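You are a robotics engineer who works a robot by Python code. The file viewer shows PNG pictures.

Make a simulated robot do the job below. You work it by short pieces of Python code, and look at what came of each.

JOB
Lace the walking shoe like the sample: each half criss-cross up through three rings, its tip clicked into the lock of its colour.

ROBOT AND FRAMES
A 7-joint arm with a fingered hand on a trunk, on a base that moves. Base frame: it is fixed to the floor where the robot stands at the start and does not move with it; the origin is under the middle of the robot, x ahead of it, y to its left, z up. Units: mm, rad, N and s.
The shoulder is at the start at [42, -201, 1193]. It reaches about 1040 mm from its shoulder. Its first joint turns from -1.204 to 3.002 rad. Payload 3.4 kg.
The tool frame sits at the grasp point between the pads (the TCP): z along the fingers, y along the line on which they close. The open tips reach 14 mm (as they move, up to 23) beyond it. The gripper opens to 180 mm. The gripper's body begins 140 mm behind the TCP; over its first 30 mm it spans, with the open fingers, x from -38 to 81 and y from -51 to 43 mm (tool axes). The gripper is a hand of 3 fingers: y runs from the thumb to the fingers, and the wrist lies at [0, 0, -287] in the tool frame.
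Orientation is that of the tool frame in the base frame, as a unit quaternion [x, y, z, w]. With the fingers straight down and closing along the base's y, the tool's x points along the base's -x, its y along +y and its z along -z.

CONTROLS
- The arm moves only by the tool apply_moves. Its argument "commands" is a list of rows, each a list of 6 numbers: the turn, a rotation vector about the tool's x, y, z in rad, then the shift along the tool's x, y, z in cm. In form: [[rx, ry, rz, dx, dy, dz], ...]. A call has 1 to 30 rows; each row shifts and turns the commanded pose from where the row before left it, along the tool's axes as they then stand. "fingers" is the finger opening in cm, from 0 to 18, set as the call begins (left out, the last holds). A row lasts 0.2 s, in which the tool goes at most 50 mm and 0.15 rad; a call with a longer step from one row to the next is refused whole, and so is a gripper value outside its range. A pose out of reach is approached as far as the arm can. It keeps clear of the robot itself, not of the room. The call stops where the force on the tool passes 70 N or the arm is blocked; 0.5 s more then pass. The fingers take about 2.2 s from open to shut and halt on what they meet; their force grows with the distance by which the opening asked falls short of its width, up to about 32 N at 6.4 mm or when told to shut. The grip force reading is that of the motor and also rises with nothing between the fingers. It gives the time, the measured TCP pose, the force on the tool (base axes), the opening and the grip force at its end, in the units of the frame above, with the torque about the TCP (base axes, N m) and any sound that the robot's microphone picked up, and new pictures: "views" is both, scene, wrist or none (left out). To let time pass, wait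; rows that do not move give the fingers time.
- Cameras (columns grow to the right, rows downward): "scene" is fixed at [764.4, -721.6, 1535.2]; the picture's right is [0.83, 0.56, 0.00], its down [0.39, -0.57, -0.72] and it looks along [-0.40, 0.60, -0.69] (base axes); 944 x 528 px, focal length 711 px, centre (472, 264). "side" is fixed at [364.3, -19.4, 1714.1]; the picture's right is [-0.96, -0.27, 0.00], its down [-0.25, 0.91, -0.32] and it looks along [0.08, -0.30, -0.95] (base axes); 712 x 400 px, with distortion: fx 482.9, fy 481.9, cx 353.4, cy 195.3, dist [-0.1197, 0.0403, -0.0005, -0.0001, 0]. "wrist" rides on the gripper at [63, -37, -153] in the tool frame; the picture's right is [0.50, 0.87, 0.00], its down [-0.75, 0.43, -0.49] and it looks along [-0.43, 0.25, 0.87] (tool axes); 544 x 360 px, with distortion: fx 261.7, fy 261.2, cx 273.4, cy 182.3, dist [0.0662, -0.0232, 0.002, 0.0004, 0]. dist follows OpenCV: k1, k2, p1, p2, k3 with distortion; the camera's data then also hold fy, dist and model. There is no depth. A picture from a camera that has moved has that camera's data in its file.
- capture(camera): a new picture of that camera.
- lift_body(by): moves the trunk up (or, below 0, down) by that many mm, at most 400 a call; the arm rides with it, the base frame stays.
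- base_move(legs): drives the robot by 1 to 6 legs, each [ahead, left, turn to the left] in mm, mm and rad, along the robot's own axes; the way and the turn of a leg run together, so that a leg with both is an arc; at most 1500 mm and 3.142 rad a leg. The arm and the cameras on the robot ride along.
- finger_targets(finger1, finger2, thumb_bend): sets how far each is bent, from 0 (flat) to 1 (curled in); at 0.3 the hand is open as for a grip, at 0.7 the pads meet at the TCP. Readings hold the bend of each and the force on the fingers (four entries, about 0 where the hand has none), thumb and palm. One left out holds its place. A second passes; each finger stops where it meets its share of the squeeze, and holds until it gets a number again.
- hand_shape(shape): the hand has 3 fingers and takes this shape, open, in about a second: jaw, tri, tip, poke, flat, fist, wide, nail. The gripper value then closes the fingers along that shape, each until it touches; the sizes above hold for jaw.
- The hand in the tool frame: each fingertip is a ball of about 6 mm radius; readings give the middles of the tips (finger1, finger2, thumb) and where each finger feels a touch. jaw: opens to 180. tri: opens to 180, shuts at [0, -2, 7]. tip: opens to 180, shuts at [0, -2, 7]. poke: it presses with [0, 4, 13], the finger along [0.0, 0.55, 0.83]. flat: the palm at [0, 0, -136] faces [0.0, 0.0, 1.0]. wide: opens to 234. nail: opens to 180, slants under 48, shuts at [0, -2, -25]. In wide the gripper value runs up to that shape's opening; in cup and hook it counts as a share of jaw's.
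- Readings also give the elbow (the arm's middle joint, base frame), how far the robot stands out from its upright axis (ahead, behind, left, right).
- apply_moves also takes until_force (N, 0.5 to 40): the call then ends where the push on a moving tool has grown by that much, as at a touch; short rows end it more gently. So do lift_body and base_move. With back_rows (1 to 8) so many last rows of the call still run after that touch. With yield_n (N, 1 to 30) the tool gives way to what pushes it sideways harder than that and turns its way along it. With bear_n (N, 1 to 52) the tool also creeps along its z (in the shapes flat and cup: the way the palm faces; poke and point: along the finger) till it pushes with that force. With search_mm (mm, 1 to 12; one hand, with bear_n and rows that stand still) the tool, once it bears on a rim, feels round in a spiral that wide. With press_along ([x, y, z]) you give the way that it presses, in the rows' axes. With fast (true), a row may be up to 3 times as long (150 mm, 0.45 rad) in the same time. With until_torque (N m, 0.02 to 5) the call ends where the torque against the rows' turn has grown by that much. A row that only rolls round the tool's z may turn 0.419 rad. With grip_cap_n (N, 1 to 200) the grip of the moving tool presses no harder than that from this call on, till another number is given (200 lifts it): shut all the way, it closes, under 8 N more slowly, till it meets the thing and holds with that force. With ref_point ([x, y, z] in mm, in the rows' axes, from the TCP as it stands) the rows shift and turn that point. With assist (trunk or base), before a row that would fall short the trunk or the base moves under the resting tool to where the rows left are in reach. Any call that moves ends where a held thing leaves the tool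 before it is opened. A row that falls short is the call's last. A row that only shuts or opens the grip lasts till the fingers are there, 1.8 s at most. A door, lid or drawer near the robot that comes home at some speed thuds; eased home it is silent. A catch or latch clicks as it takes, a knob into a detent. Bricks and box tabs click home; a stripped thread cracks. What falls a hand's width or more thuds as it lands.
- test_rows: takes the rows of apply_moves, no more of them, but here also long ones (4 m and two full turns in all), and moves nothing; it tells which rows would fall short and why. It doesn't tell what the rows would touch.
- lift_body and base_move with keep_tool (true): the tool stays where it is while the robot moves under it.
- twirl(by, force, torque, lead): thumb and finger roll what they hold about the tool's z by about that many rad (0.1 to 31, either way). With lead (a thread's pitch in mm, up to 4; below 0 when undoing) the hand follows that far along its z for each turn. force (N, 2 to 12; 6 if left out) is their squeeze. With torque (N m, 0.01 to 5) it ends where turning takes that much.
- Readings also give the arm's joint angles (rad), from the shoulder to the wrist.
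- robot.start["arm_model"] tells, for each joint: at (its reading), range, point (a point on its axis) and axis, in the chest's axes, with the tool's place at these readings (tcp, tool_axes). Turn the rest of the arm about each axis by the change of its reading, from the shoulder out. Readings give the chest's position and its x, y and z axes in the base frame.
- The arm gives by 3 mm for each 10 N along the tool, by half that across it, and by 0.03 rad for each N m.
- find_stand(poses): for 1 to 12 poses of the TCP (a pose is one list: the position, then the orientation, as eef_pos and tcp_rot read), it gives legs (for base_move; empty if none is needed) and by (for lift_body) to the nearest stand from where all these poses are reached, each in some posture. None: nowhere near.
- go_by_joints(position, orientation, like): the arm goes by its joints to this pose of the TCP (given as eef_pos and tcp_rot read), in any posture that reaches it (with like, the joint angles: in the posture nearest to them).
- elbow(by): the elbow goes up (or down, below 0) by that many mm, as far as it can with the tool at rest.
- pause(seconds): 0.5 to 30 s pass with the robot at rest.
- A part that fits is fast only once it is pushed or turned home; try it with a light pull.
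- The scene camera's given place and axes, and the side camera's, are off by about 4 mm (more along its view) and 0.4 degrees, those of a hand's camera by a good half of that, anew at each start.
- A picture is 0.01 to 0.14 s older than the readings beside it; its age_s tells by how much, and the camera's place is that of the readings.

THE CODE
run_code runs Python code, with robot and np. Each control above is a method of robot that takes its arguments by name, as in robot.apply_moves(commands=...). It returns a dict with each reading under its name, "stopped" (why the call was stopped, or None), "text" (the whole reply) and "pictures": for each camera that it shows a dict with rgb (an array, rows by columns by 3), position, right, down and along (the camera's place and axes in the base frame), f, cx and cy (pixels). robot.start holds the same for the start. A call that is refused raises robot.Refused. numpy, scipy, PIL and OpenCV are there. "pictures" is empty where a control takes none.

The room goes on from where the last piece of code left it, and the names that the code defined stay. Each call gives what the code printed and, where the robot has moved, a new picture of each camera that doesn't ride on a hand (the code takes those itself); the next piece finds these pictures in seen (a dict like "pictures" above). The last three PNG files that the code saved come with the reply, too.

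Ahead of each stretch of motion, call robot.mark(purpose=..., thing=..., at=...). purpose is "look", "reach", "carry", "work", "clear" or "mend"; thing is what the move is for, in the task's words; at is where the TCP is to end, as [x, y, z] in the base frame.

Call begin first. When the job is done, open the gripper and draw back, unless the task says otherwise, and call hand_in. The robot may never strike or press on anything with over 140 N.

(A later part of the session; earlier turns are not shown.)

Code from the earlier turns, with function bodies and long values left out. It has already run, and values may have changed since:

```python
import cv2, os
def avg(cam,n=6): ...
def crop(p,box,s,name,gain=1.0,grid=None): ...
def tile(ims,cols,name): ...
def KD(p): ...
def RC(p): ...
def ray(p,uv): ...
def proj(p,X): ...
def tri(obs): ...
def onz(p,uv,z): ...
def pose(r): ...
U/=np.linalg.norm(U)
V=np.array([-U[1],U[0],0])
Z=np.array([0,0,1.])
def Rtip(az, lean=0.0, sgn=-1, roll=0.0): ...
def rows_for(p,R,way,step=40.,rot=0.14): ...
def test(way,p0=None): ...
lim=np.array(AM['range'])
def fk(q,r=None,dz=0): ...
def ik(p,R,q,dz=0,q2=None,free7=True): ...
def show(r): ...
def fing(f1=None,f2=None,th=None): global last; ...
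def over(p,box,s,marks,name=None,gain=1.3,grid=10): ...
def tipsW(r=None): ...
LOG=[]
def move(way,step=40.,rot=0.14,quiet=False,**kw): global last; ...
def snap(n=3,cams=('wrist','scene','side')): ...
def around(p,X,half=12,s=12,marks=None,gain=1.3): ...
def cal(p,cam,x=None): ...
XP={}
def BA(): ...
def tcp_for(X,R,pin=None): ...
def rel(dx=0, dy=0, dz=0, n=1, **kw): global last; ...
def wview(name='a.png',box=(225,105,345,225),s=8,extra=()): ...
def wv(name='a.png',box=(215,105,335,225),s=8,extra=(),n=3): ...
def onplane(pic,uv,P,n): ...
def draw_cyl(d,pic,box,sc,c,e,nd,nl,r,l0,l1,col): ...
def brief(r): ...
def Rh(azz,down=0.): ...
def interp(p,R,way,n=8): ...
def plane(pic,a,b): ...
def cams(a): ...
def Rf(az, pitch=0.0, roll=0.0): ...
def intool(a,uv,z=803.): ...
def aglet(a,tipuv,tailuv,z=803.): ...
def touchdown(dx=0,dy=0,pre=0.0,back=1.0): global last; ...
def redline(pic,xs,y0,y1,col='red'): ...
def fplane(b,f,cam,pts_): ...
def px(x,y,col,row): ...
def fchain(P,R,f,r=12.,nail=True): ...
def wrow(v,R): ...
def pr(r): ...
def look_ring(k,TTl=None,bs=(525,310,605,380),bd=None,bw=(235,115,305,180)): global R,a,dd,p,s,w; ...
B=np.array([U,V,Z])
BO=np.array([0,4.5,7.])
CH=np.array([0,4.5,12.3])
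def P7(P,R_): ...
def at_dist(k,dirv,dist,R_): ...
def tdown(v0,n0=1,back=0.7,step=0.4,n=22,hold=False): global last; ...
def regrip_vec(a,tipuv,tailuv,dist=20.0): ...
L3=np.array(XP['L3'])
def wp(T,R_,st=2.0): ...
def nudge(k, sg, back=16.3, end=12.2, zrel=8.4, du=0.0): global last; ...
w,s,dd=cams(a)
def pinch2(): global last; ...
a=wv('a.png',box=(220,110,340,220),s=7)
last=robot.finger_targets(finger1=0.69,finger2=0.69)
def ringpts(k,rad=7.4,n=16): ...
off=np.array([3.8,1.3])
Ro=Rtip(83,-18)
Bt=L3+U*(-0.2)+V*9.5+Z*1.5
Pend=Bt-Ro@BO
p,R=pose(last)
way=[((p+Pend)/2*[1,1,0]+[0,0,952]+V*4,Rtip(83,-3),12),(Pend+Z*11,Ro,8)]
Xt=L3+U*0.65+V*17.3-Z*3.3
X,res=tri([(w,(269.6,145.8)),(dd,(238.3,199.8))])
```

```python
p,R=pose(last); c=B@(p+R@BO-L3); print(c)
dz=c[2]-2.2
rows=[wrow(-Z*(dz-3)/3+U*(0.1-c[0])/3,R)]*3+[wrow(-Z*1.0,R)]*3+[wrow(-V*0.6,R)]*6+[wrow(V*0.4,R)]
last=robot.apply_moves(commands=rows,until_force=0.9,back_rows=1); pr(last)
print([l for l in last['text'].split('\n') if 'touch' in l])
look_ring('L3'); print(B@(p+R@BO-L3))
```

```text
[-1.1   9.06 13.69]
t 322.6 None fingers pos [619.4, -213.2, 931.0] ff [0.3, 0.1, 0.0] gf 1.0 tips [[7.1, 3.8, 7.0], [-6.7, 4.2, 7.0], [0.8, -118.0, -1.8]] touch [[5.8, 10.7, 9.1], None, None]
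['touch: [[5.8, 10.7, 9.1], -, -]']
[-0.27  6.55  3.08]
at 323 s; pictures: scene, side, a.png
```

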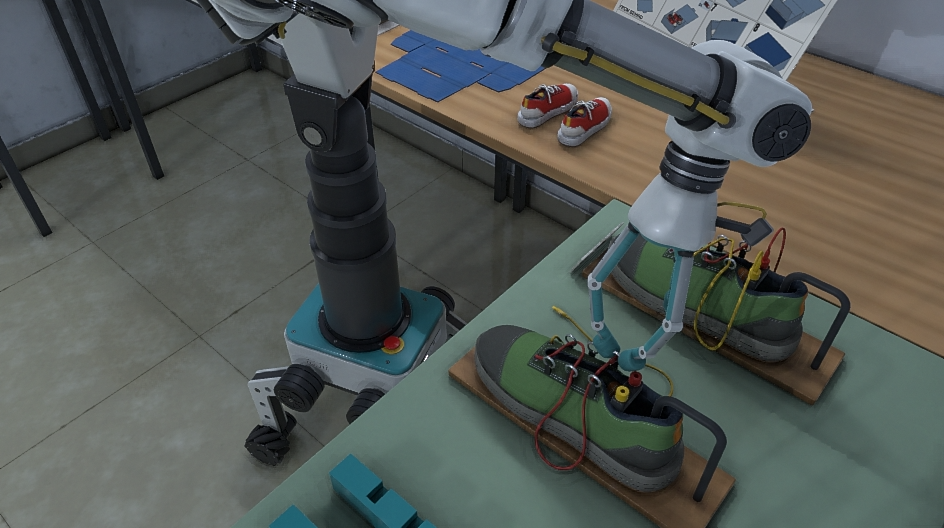

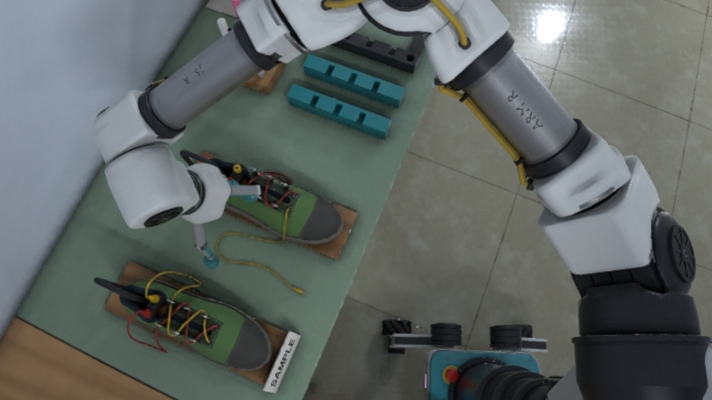

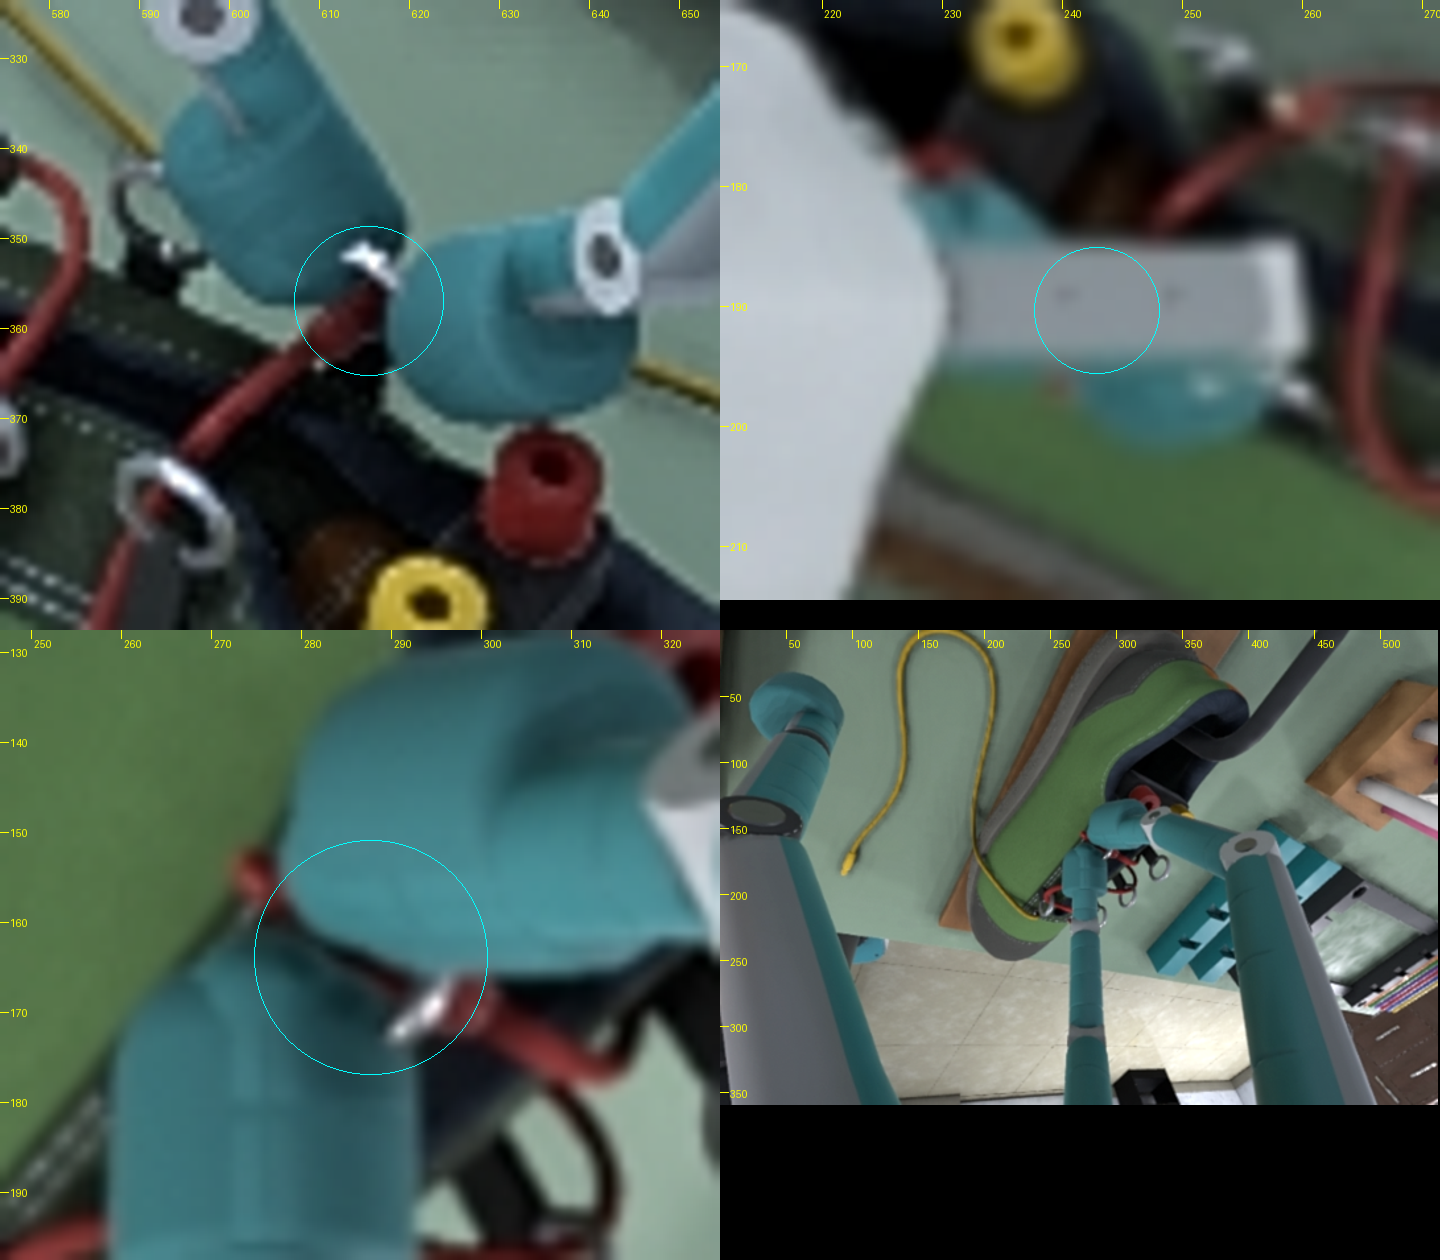

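```python
ims=[]
for i in (79,80,81,101,102,103):
    o=LOG[i]; p_,R_=pose(o['r']); k='L1' if i<90 else 'R2'
    print(i,o['r']['bend'],o['r']['finger forces'][:2],B@(p_+R_@BO-XP[k]))
    ims.append(crop(o['wrist'],(250,130,320,190),8,None,1.3,10))
ims.append(crop(a['wrist'],(250,130,320,190),8,None,1.3,10))
tile(ims,4,'a.png')
X,res=tri([(w,np.array((273.3,153.3))-[1.7,1.3]),(dd,(239.5,198.0))]); print(B@(X-L3),res,R.T@(X-p))
```

```text
79 [0.69, 0.69, 0.17] [0.9, 2.3] [0.03 5.85 2.15]
80 [0.7, 0.7, 0.17] [1.5, 2.3] [-0.05  5.64  2.05]
81 [0.7, 0.7, 0.17] [3.4, 3.6] [-0.89  6.74  2.35]
101 [0.68, 0.68, 0.17] [0.0, 0.0] [  1.13 -10.25  10.4 ]
102 [0.68, 0.68, 0.17] [1.1, 0.6] [-2.06 -9.84  1.7 ]
103 [0.7, 0.71, 0.17] [4.2, 3.3] [-2.12 -9.34  1.5 ]
[ 1.44 13.19 -5.66] [array([-0.72, -0.08]), array([-0.01, -0.28])] [ 1.72 -4.48 13.3 ]
at 323 s; pictures: none, as the robot has not moved
```

View a.png

```text
The path a.png is not an absolute path, it should start with `/`. Maybe you meant /a.png?
```

```python
print(os.getcwd(),len(ims),[i.size for i in ims]); tile(ims,4,'cmp.png')
```

```text
/workdir/runs/start0 7 [(560, 480), (560, 480), (560, 480), (560, 480), (560, 480), (560, 480), (560, 480)]
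at 323 s; pictures: none, as the robot has not moved
```

View /workdir/runs/start0/cmp.png

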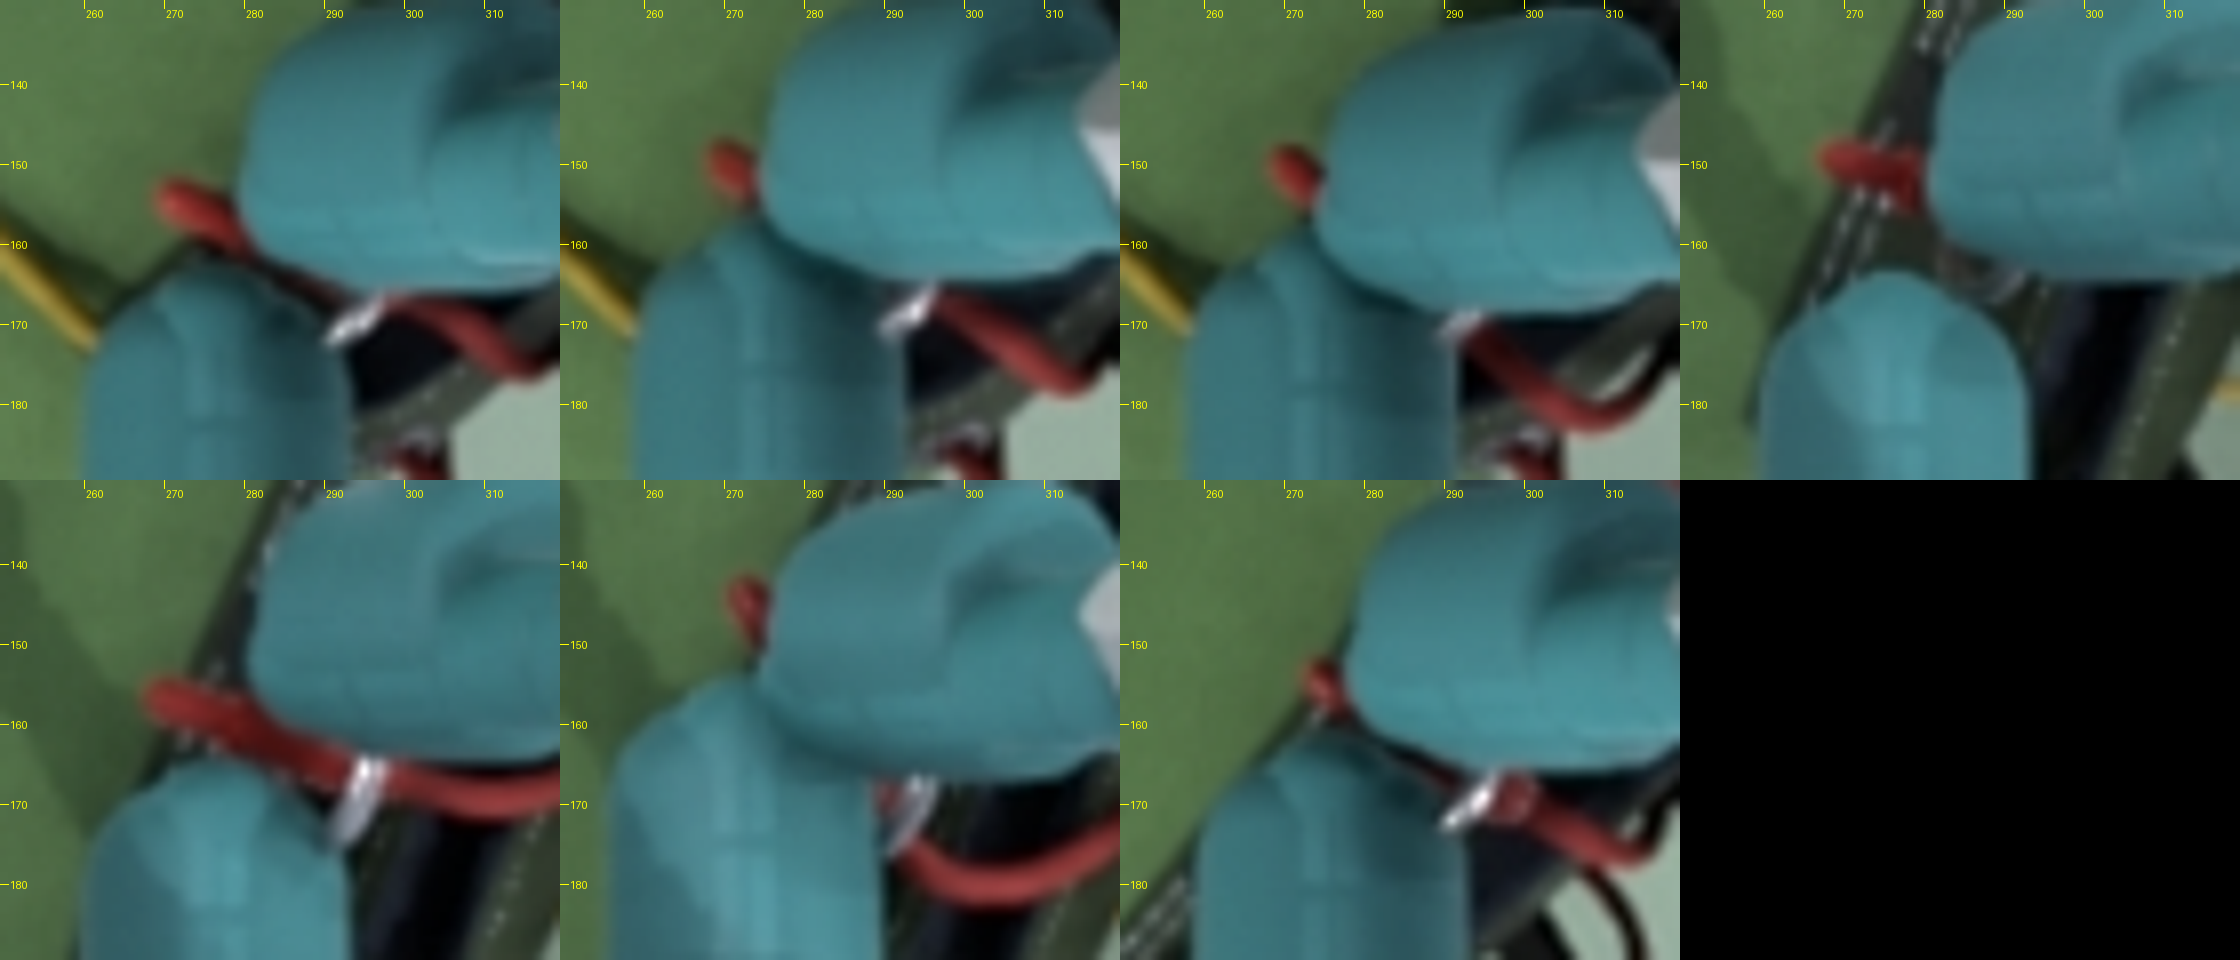

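```python
p,R=pose(last)
last=robot.apply_moves(commands=[wrow(-Z*0.5,R)]*2,until_force=1.0); pr(last)
last=robot.finger_targets(finger1=0.703,finger2=0.703); pr(last)
last=robot.finger_targets(finger1=0.73,finger2=0.73); pr(last)
look_ring('L3'); print(B@(p+R@BO-L3))
```

```text
t 323.7 None fingers pos [620.1, -213.4, 929.1] ff [0.3, 0.3, 0.0] gf 0.4 tips [[8.0, 3.3, 7.2], [-6.7, 4.2, 7.0], [0.8, -118.0, -1.8]] touch [[6.4, 10.5, 9.3], [-5.4, 7.1, 9.0], None]
t 324.9 None fingers pos [620.0, -213.3, 929.4] ff [1.5, 1.7, 0.0] gf 2.4 tips [[4.3, 3.4, 7.1], [-6.2, 3.7, 7.1], [0.8, -118.0, -1.8]] touch [[2.1, 3.8, 10.3], [-3.5, 4.9, 9.4], None]
t 325.8 None fingers pos [620.0, -213.7, 928.9] ff [3.9, 4.0, 0.0] gf 3.6 tips [[5.5, 2.4, 6.2], [-4.8, 1.5, 5.6], [0.8, -118.0, -1.8]] touch [[2.3, 4.1, 10.8], [-1.2, 3.9, 10.4], None]
[0.38 6.13 0.98]
at 326 s; pictures: scene, side, a.png
```

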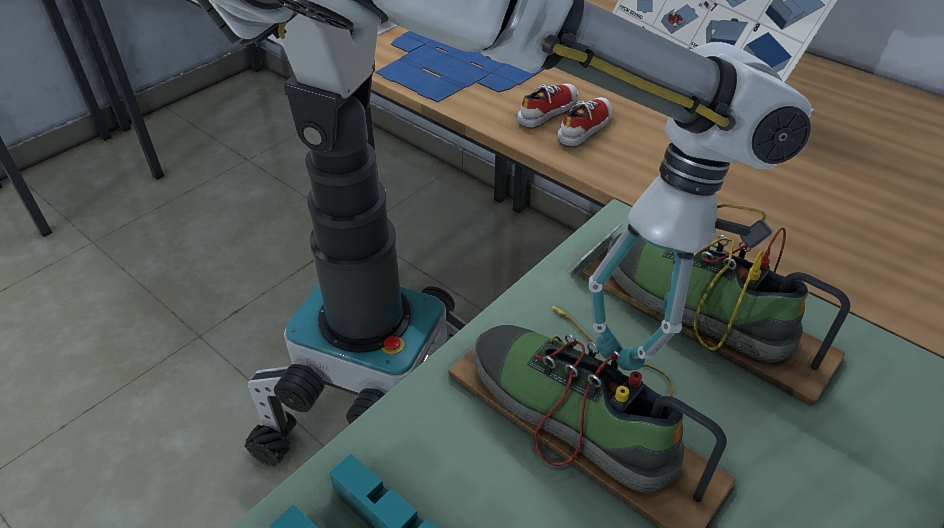

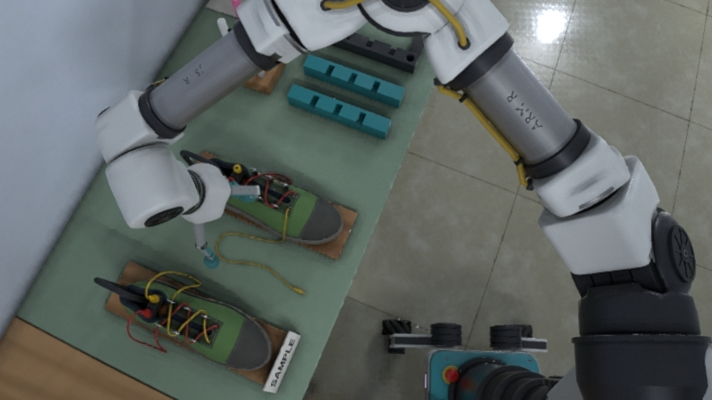

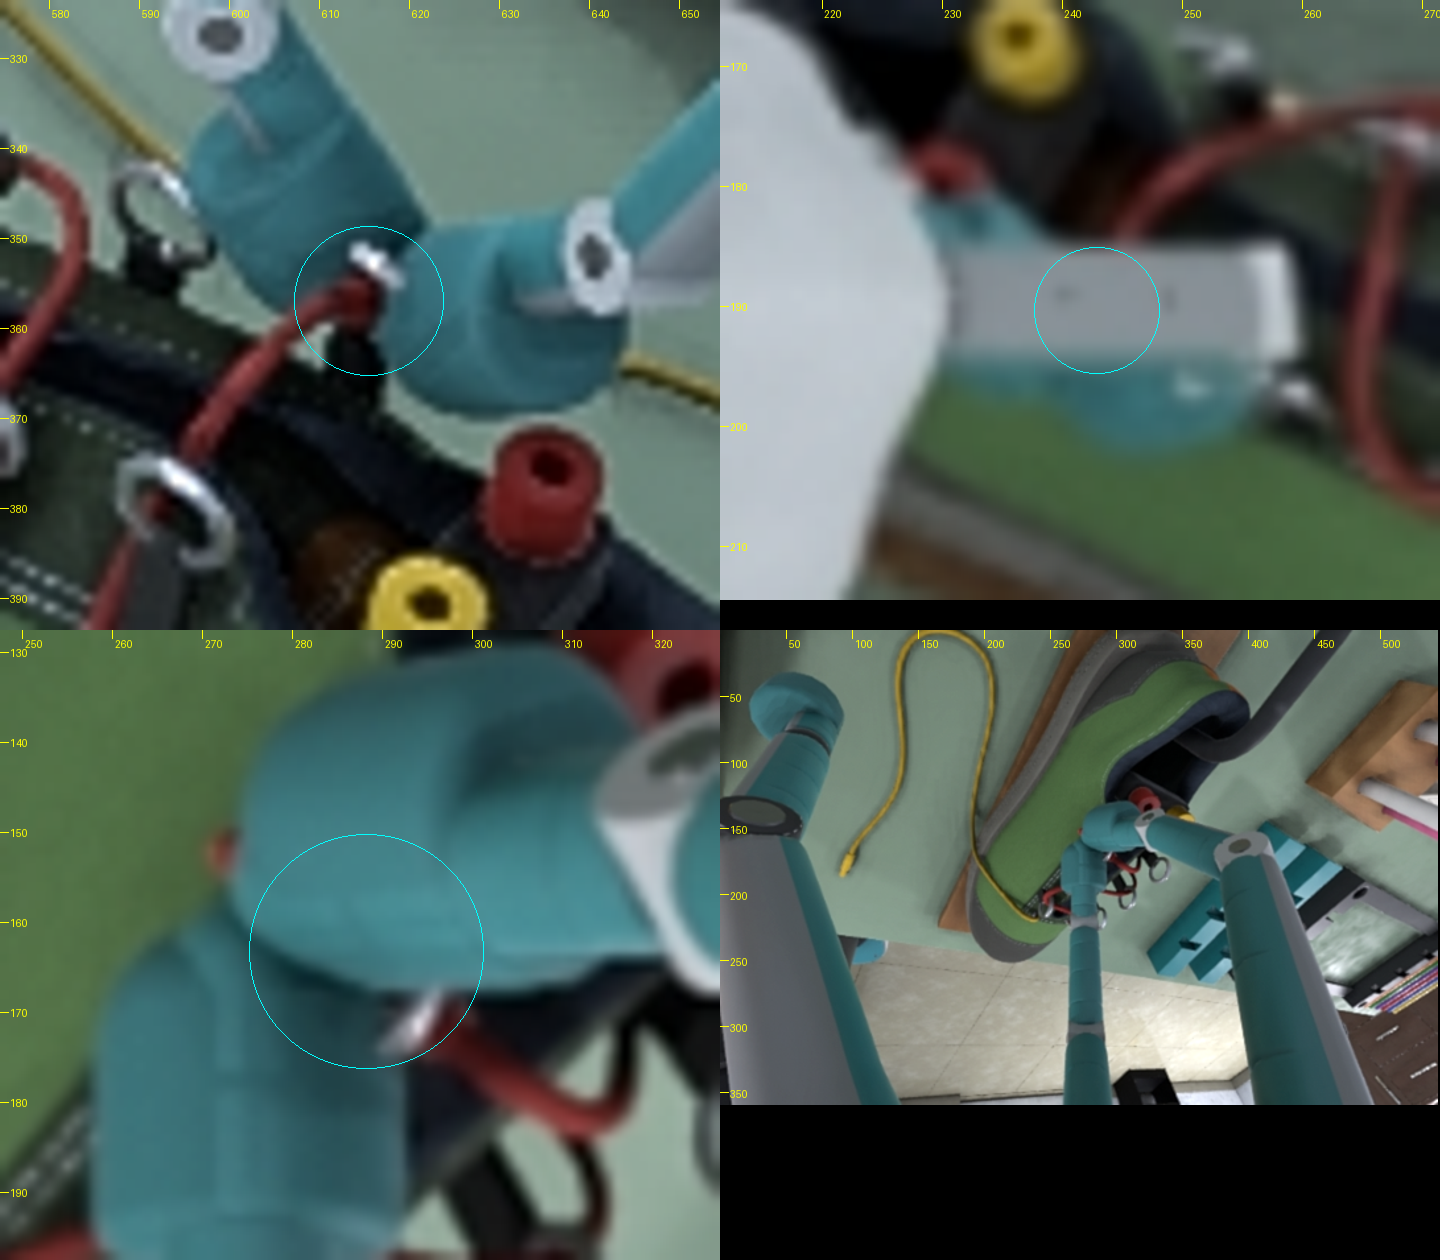

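```python
p,R=pose(last); C0=p+R@CH; print(B@(C0-L3))
dirv=U*0.12+V*0.52+Z*0.85
Ru=Rtip(83,28)
robot.mark(purpose='work',thing='red lace: pull the slack through the third left ring',at=[float(x) for x in at_dist('L3',dirv,272,Ru)])
Ra=Rtip(83,-14); Rb=Rtip(83,-5); Rc=Rtip(83,10)
way=[(C0+V*12-Z*1.5-Ra@CH,Ra,3),(C0+V*28+Z*2-Rb@CH,Rb,6),(C0+V*48+Z*30-Rc@CH,Rc,12),(at_dist('L3',dirv,130,Rtip(83,22)),Rtip(83,22),20)]
test([(x[0],x[1]) for x in way]+[(at_dist('L3',dirv,280,Ru),Ru)])
move(way,rot=0.1,quiet=True); pr(last)
a=snap(3); w,s,dd=cams(a)
i1=crop(a['scene'],(480,200,760,500),3,None,1.2,50); i2=crop(a['wrist'],(0,0,544,360),1.8,None,1.2,50)
tile([i1,i2],2,'a.png')
```

```text
[ 0.38  4.51 -4.07]
every row is in reach
fingertips at the last pose, as now bent (base frame): [[674.0, -85.0, 1165.0], [664.0, -84.0, 1165.0], [682.0, 17.0, 1228.0]]
  err [-0.1   0.2   0.48] [-0.28 -0.04  0.09]
t 329.3 None fingers pos [641.6, -161.4, 1046.3] ff [4.4, 4.3, 0.0] gf 4.2 tips [[5.5, 2.4, 6.2], [-4.8, 1.5, 5.6], [0.8, -118.0, -1.8]] touch [[2.0, 4.4, 12.1], [-1.8, 4.4, 11.2], None]
at 329 s; pictures: scene, side, a.png
```

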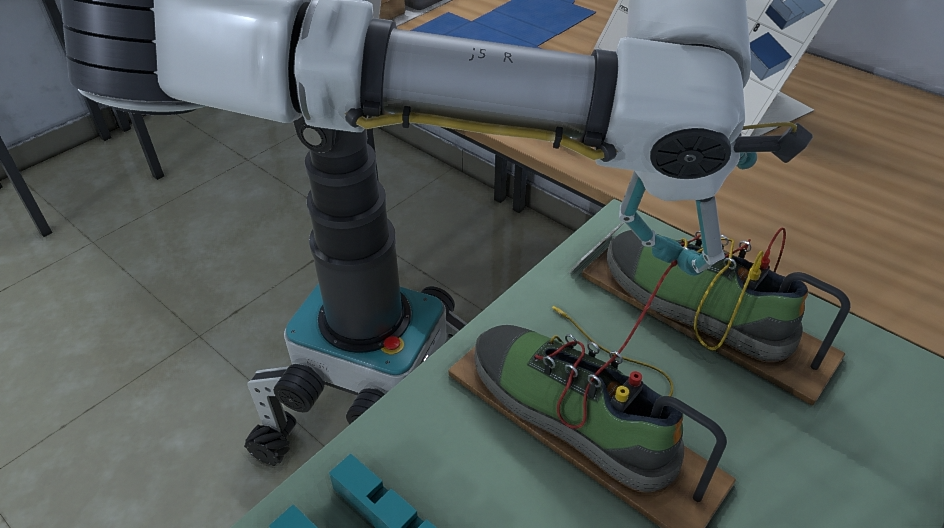

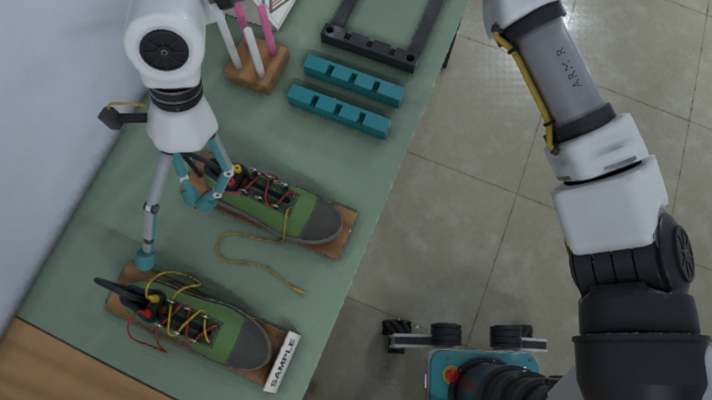

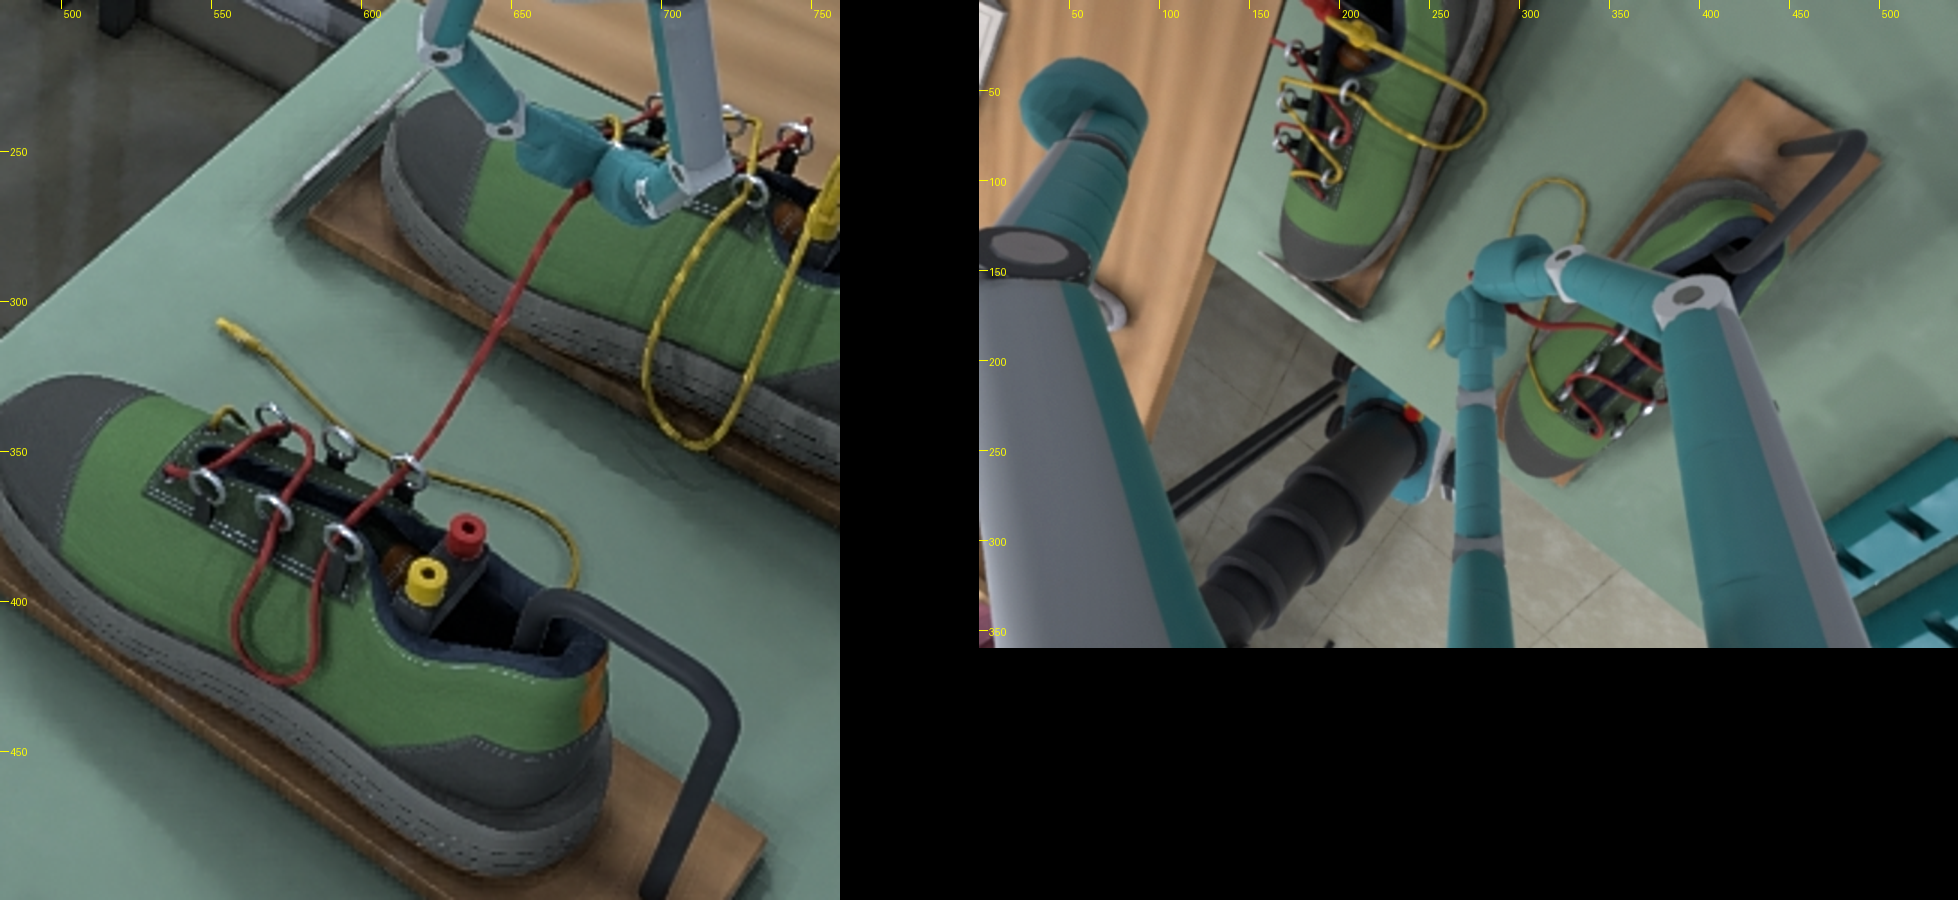

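```python
move([(at_dist('L3',dirv,243,Ru),Ru,22)],quiet=True); pr(last)
move([(at_dist('L3',dirv,286,Ru),Ru,2.5)],quiet=True,until_force=0.7); pr(last)
p,R=pose(last); print('dist',np.linalg.norm(p+R@CH-L3),last['force'])
a=snap(3); w,s,dd=cams(a)
i1=crop(a['scene'],(520,310,680,420),6,None,1.2,50); i2=crop(a['side'],(215,150,315,225),9,None,1.2,50)
i3=crop(a['wrist'],(240,120,420,250),5,None,1.2,50)
tile([i1,i2,i3],2,'a.png')
```

```text
err [1.28 1.11 0.5 ] [-0.17  0.12 -0.06]
t 331.1 None fingers pos [663.4, -105.4, 1141.9] ff [4.4, 4.6, 0.0] gf 4.1 tips [[5.5, 2.4, 6.2], [-4.8, 1.5, 5.6], [0.8, -118.0, -1.8]] touch [[2.0, 4.1, 11.2], [-1.6, 4.5, 10.8], None]
  err [-0.16 -0.07 -1.92] [-0.18  0.01 -0.09]
t 335.4 None fingers pos [669.8, -85.1, 1175.9] ff [4.8, 5.0, 0.0] gf 5.2 tips [[5.3, 3.1, 5.8], [-4.8, 1.5, 5.6], [0.8, -118.0, -1.8]] touch [[2.4, 4.5, 10.6], [-1.7, 3.8, 11.0], None]
dist 284.28726783448036 [0.2, -0.3, -0.1]
at 336 s; pictures: scene, side, a.png
```

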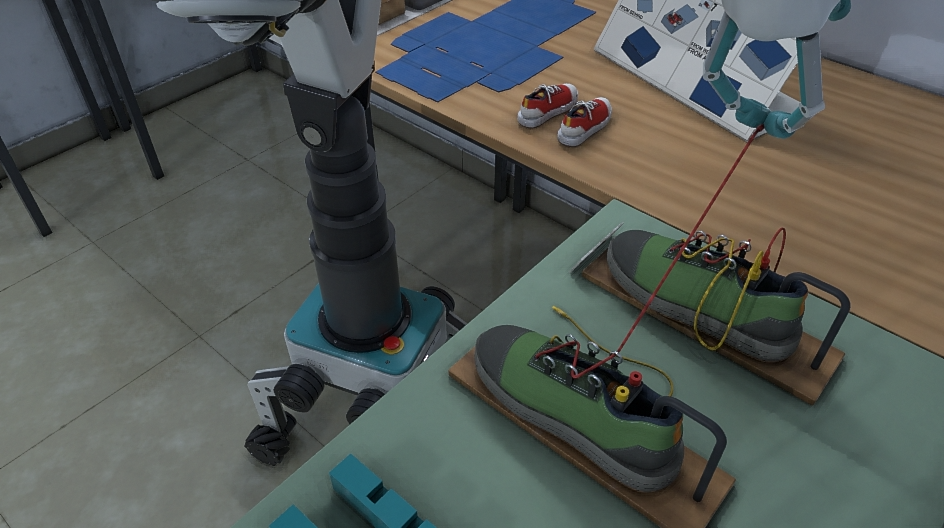

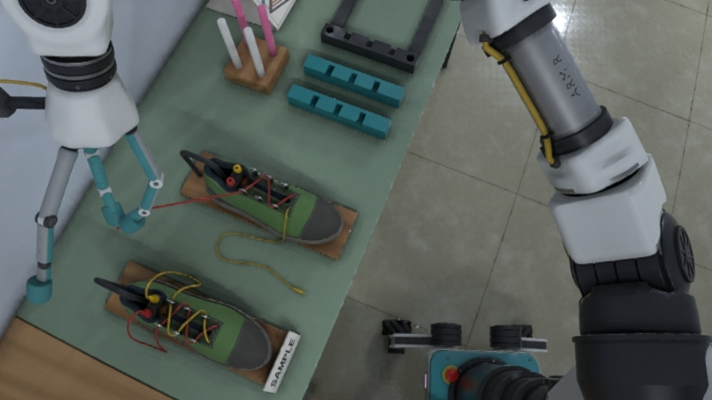

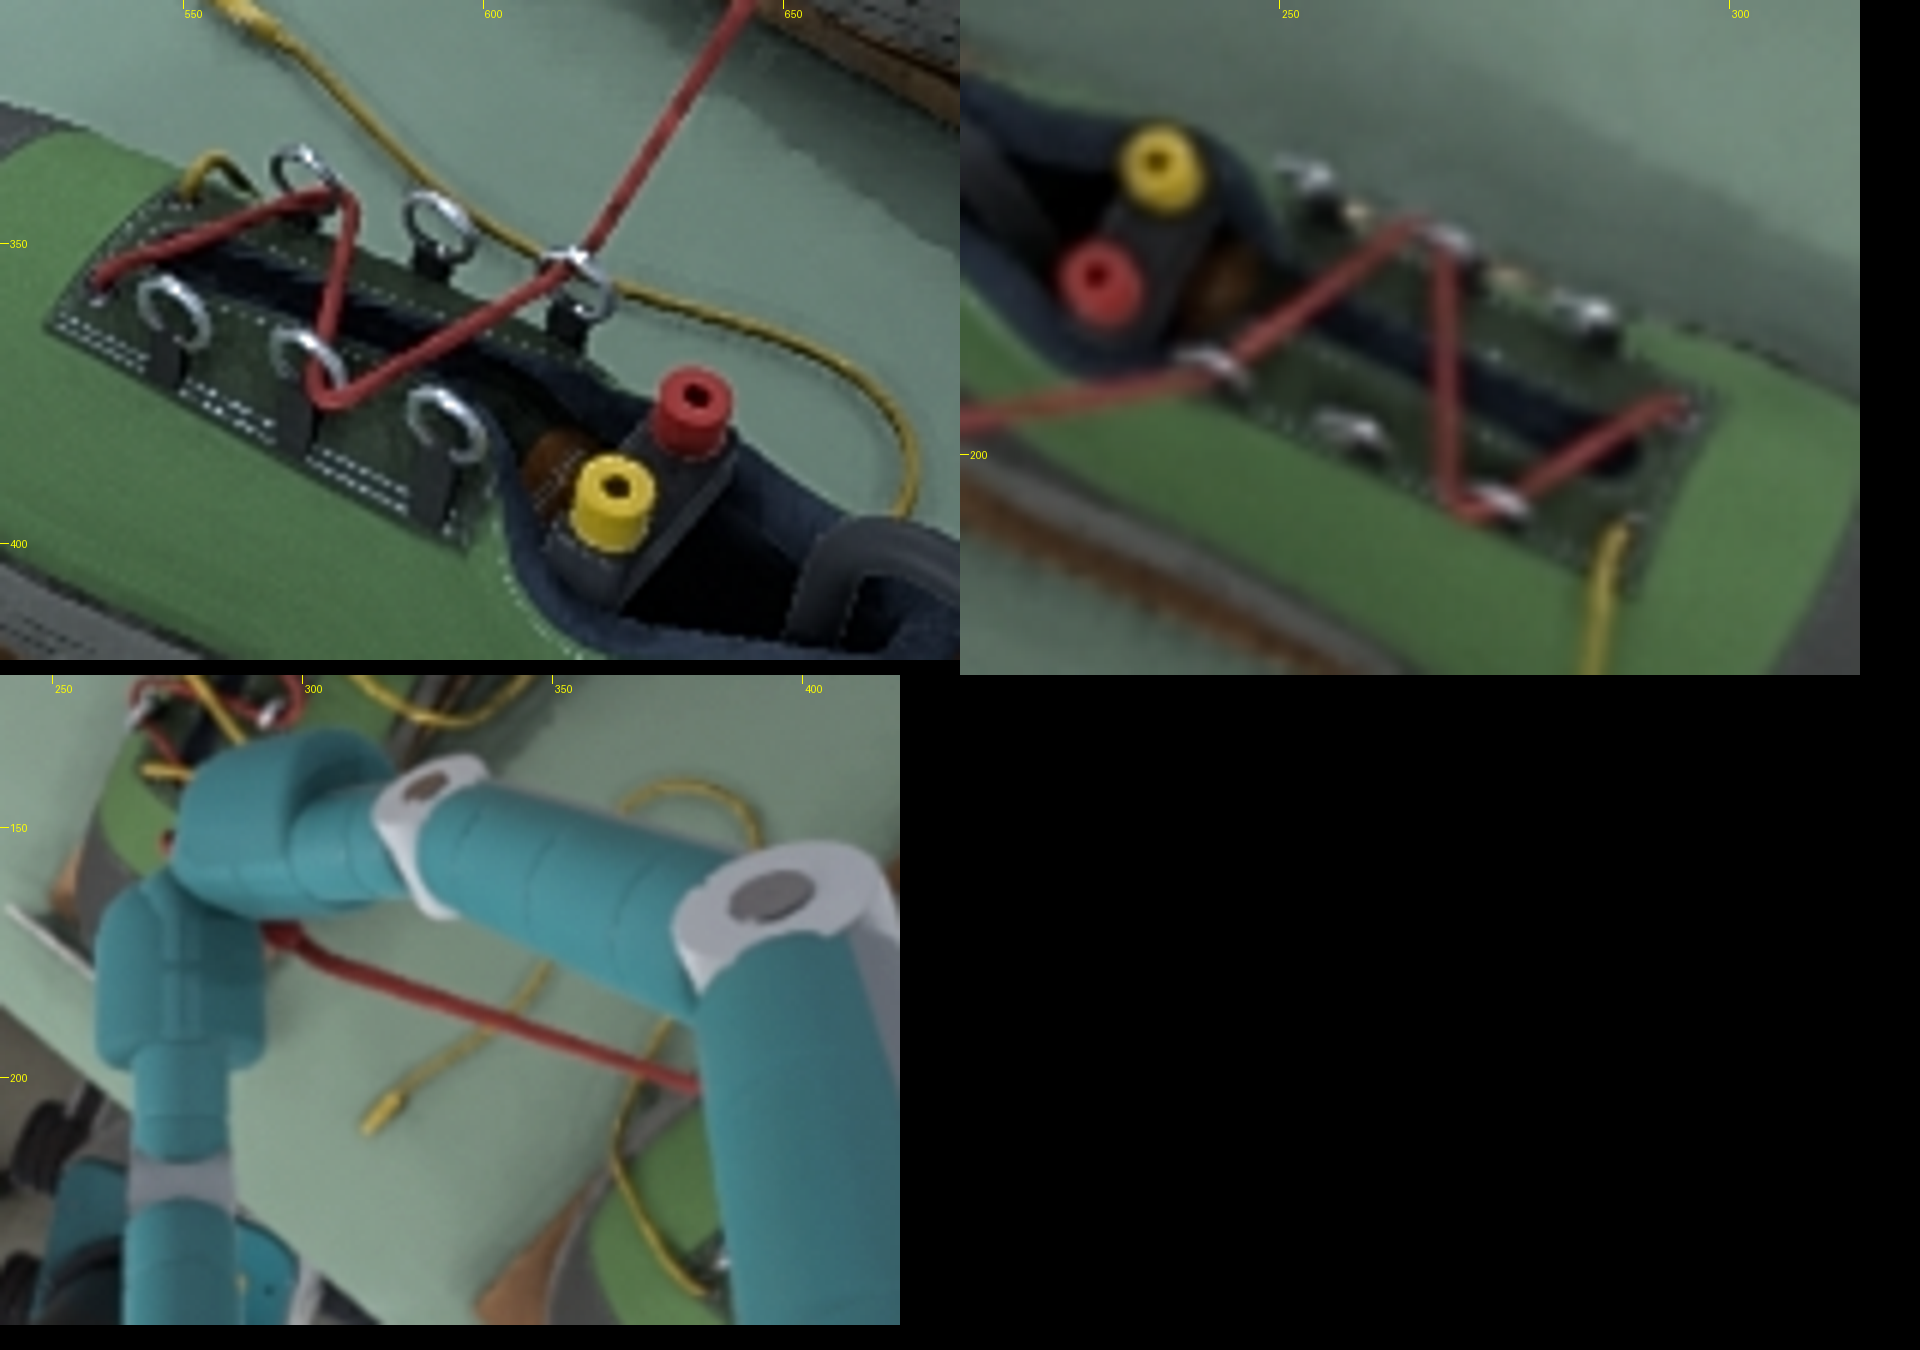

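```python
Rl=Rtip(-7,10)
robot.mark(purpose='carry',thing='red lace tip: lay it on the table to regrip at its rear',at=[735,-131,816])
way=[(np.array([672,-110,1060.]),Rtip(35,20),35),(np.array([680,-122,930.]),Rtip(-2,12),35),(np.array([705,-127,848.]),Rl,25),(np.array([735,-131,826.]),Rl,12)]
test([(x[0],x[1]) for x in way]+[(np.array([735,-131,814.]),Rl)])
for x in way: print(np.linalg.norm(x[0]-L3))
```

```text
every row is in reach
fingertips at the last pose, as now bent (base frame): [[732.0, -133.0, 808.0], [734.0, -123.0, 808.0], [849.0, -142.0, 837.0]]
187.77829181827835
121.35893464060038
151.48679765503408
179.0385569555843
at 336 s; pictures: scene, side
```

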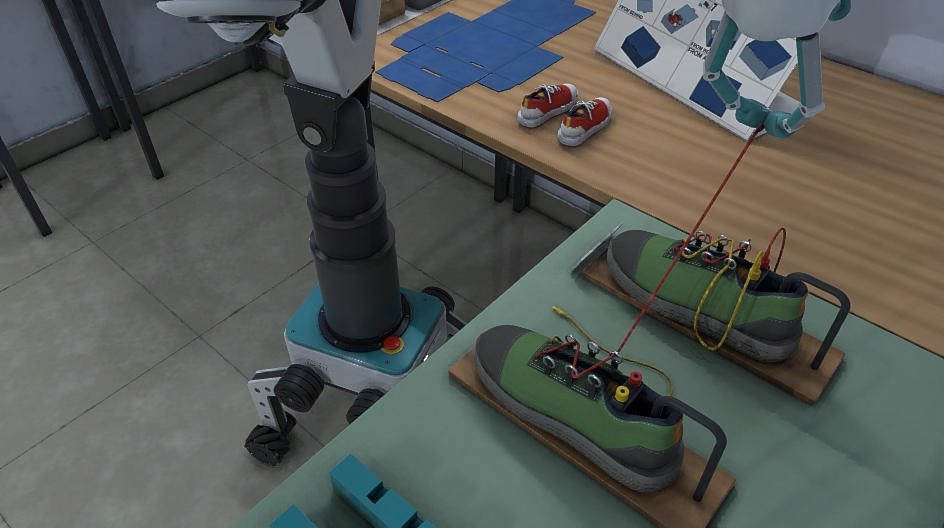

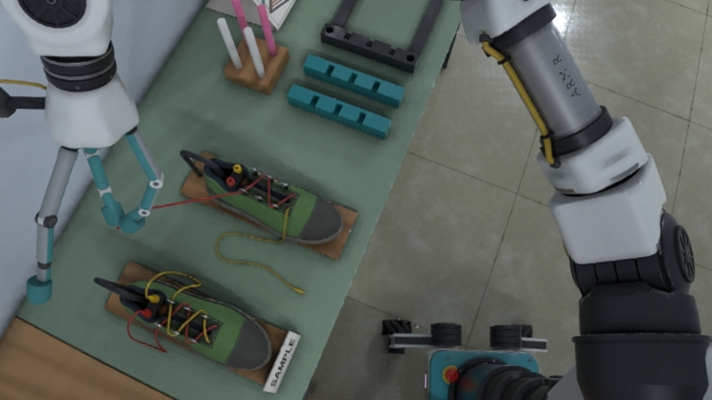

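```python
be=[onz(dd,uv,800) for uv in ((20,300),(90,175),(165,60))]; print(be)
assert min(b[0] for b in be)>885
move(way,quiet=True,until_force=None) if False else move(way,quiet=True)
pr(last)
a=snap(3); w,s,dd=cams(a)
i1=crop(a['scene'],(600,300,800,480),4.5,None,1.2,50); i2=crop(a['wrist'],(200,100,400,260),5,None,1.2,20)
tile([i1,i2],2,'a.png')
```

```text
[array([1009.67,   76.46,  800.  ]), array([ 981.75, -202.17,  800.  ]), array([ 937.08, -502.65,  800.  ])]
  err [0.1 2.1 0.4] [ 0.26 -0.1   0.19]
t 340.0 None fingers pos [735.1, -128.9, 826.4] ff [4.8, 4.9, 0.0] gf 5.2 tips [[3.9, 2.4, 6.1], [-4.8, 1.5, 5.6], [0.8, -118.0, -1.8]] touch [[1.9, 3.8, 11.3], [-2.4, 4.0, 10.8], None]
at 340 s; pictures: scene, side, a.png
```

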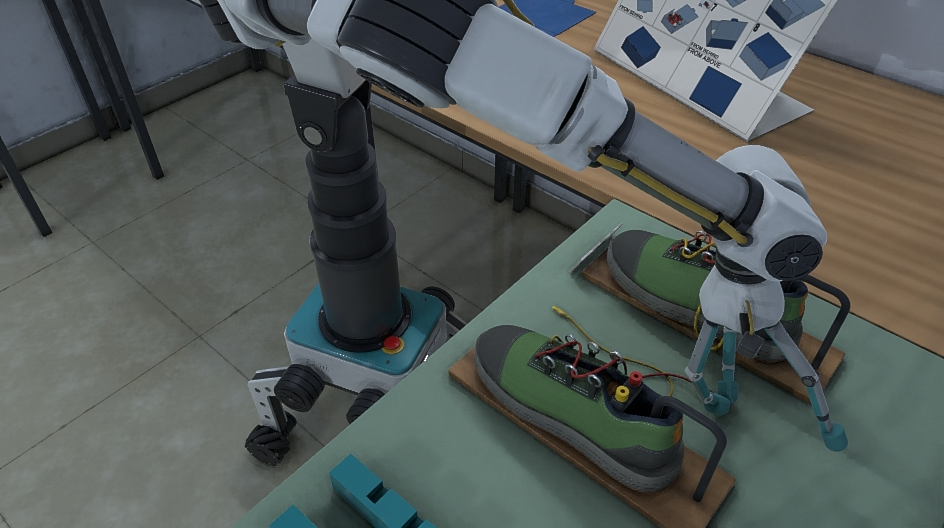

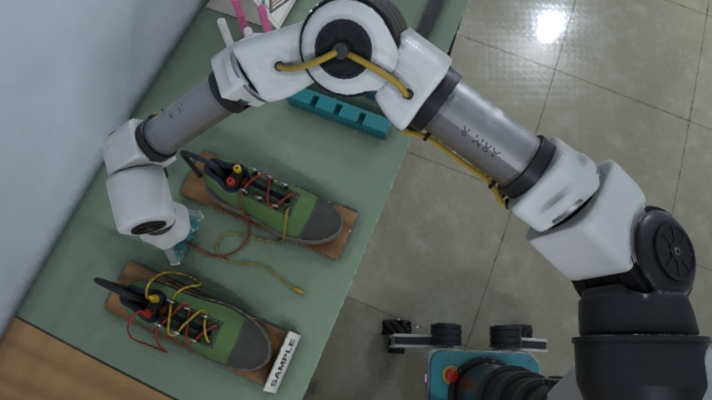

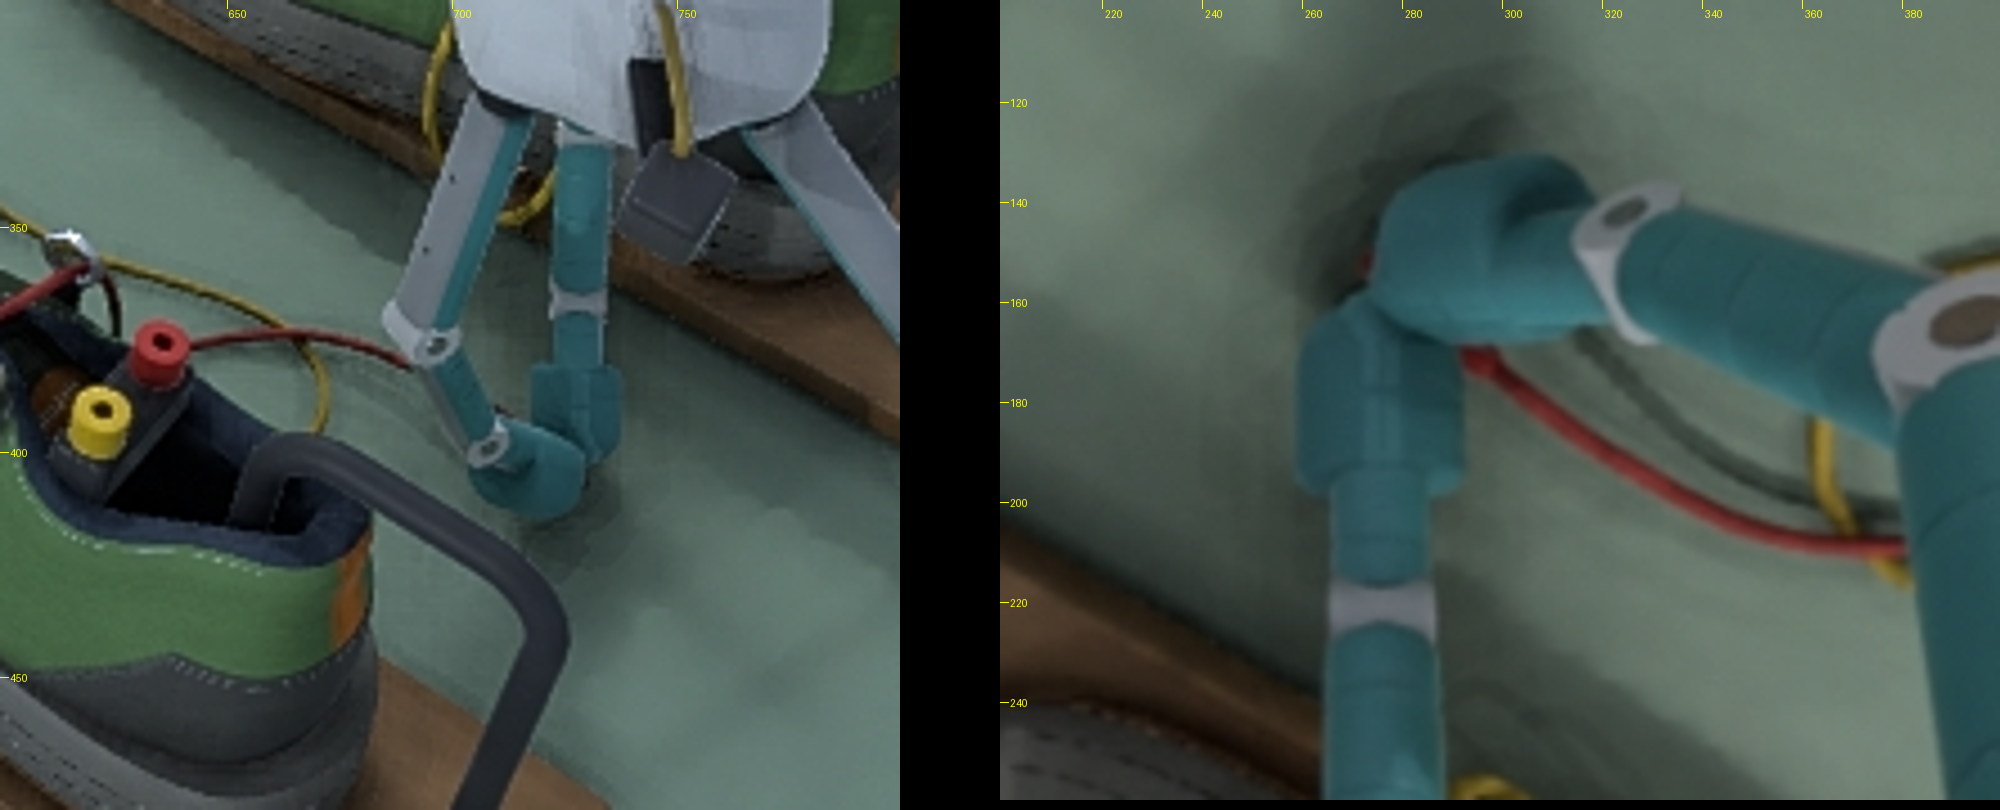

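```python
tdown([0,0,-5.5],n0=2,back=1.6,step=0.5,n=16,hold=True)
last=robot.finger_targets(finger1=0.683,finger2=0.683); pr(last)
a=snap(3); w,s,dd=cams(a); over(w,(235,115,335,205),10,[],'a.png')
```

```text
t 344.3 None fingers pos [734.4, -129.1, 817.3] ff [5.1, 5.1, 0.0] gf 5.4 tips [[3.9, 2.4, 6.1], [-4.8, 1.5, 5.6], [0.8, -118.0, -1.8]] touch [[1.6, 4.5, 11.9], [-2.1, 3.6, 10.1], None]
['a touch in row 16; it went on from row 19']
t 345.2 None fingers pos [734.5, -128.9, 817.5] ff [0.1, 0.1, 0.0] gf 0.0 tips [[9.2, 5.4, 5.3], [-9.2, 5.7, 6.1], [0.8, -118.0, -1.8]] touch None
at 345 s; pictures: scene, side, a.png
```

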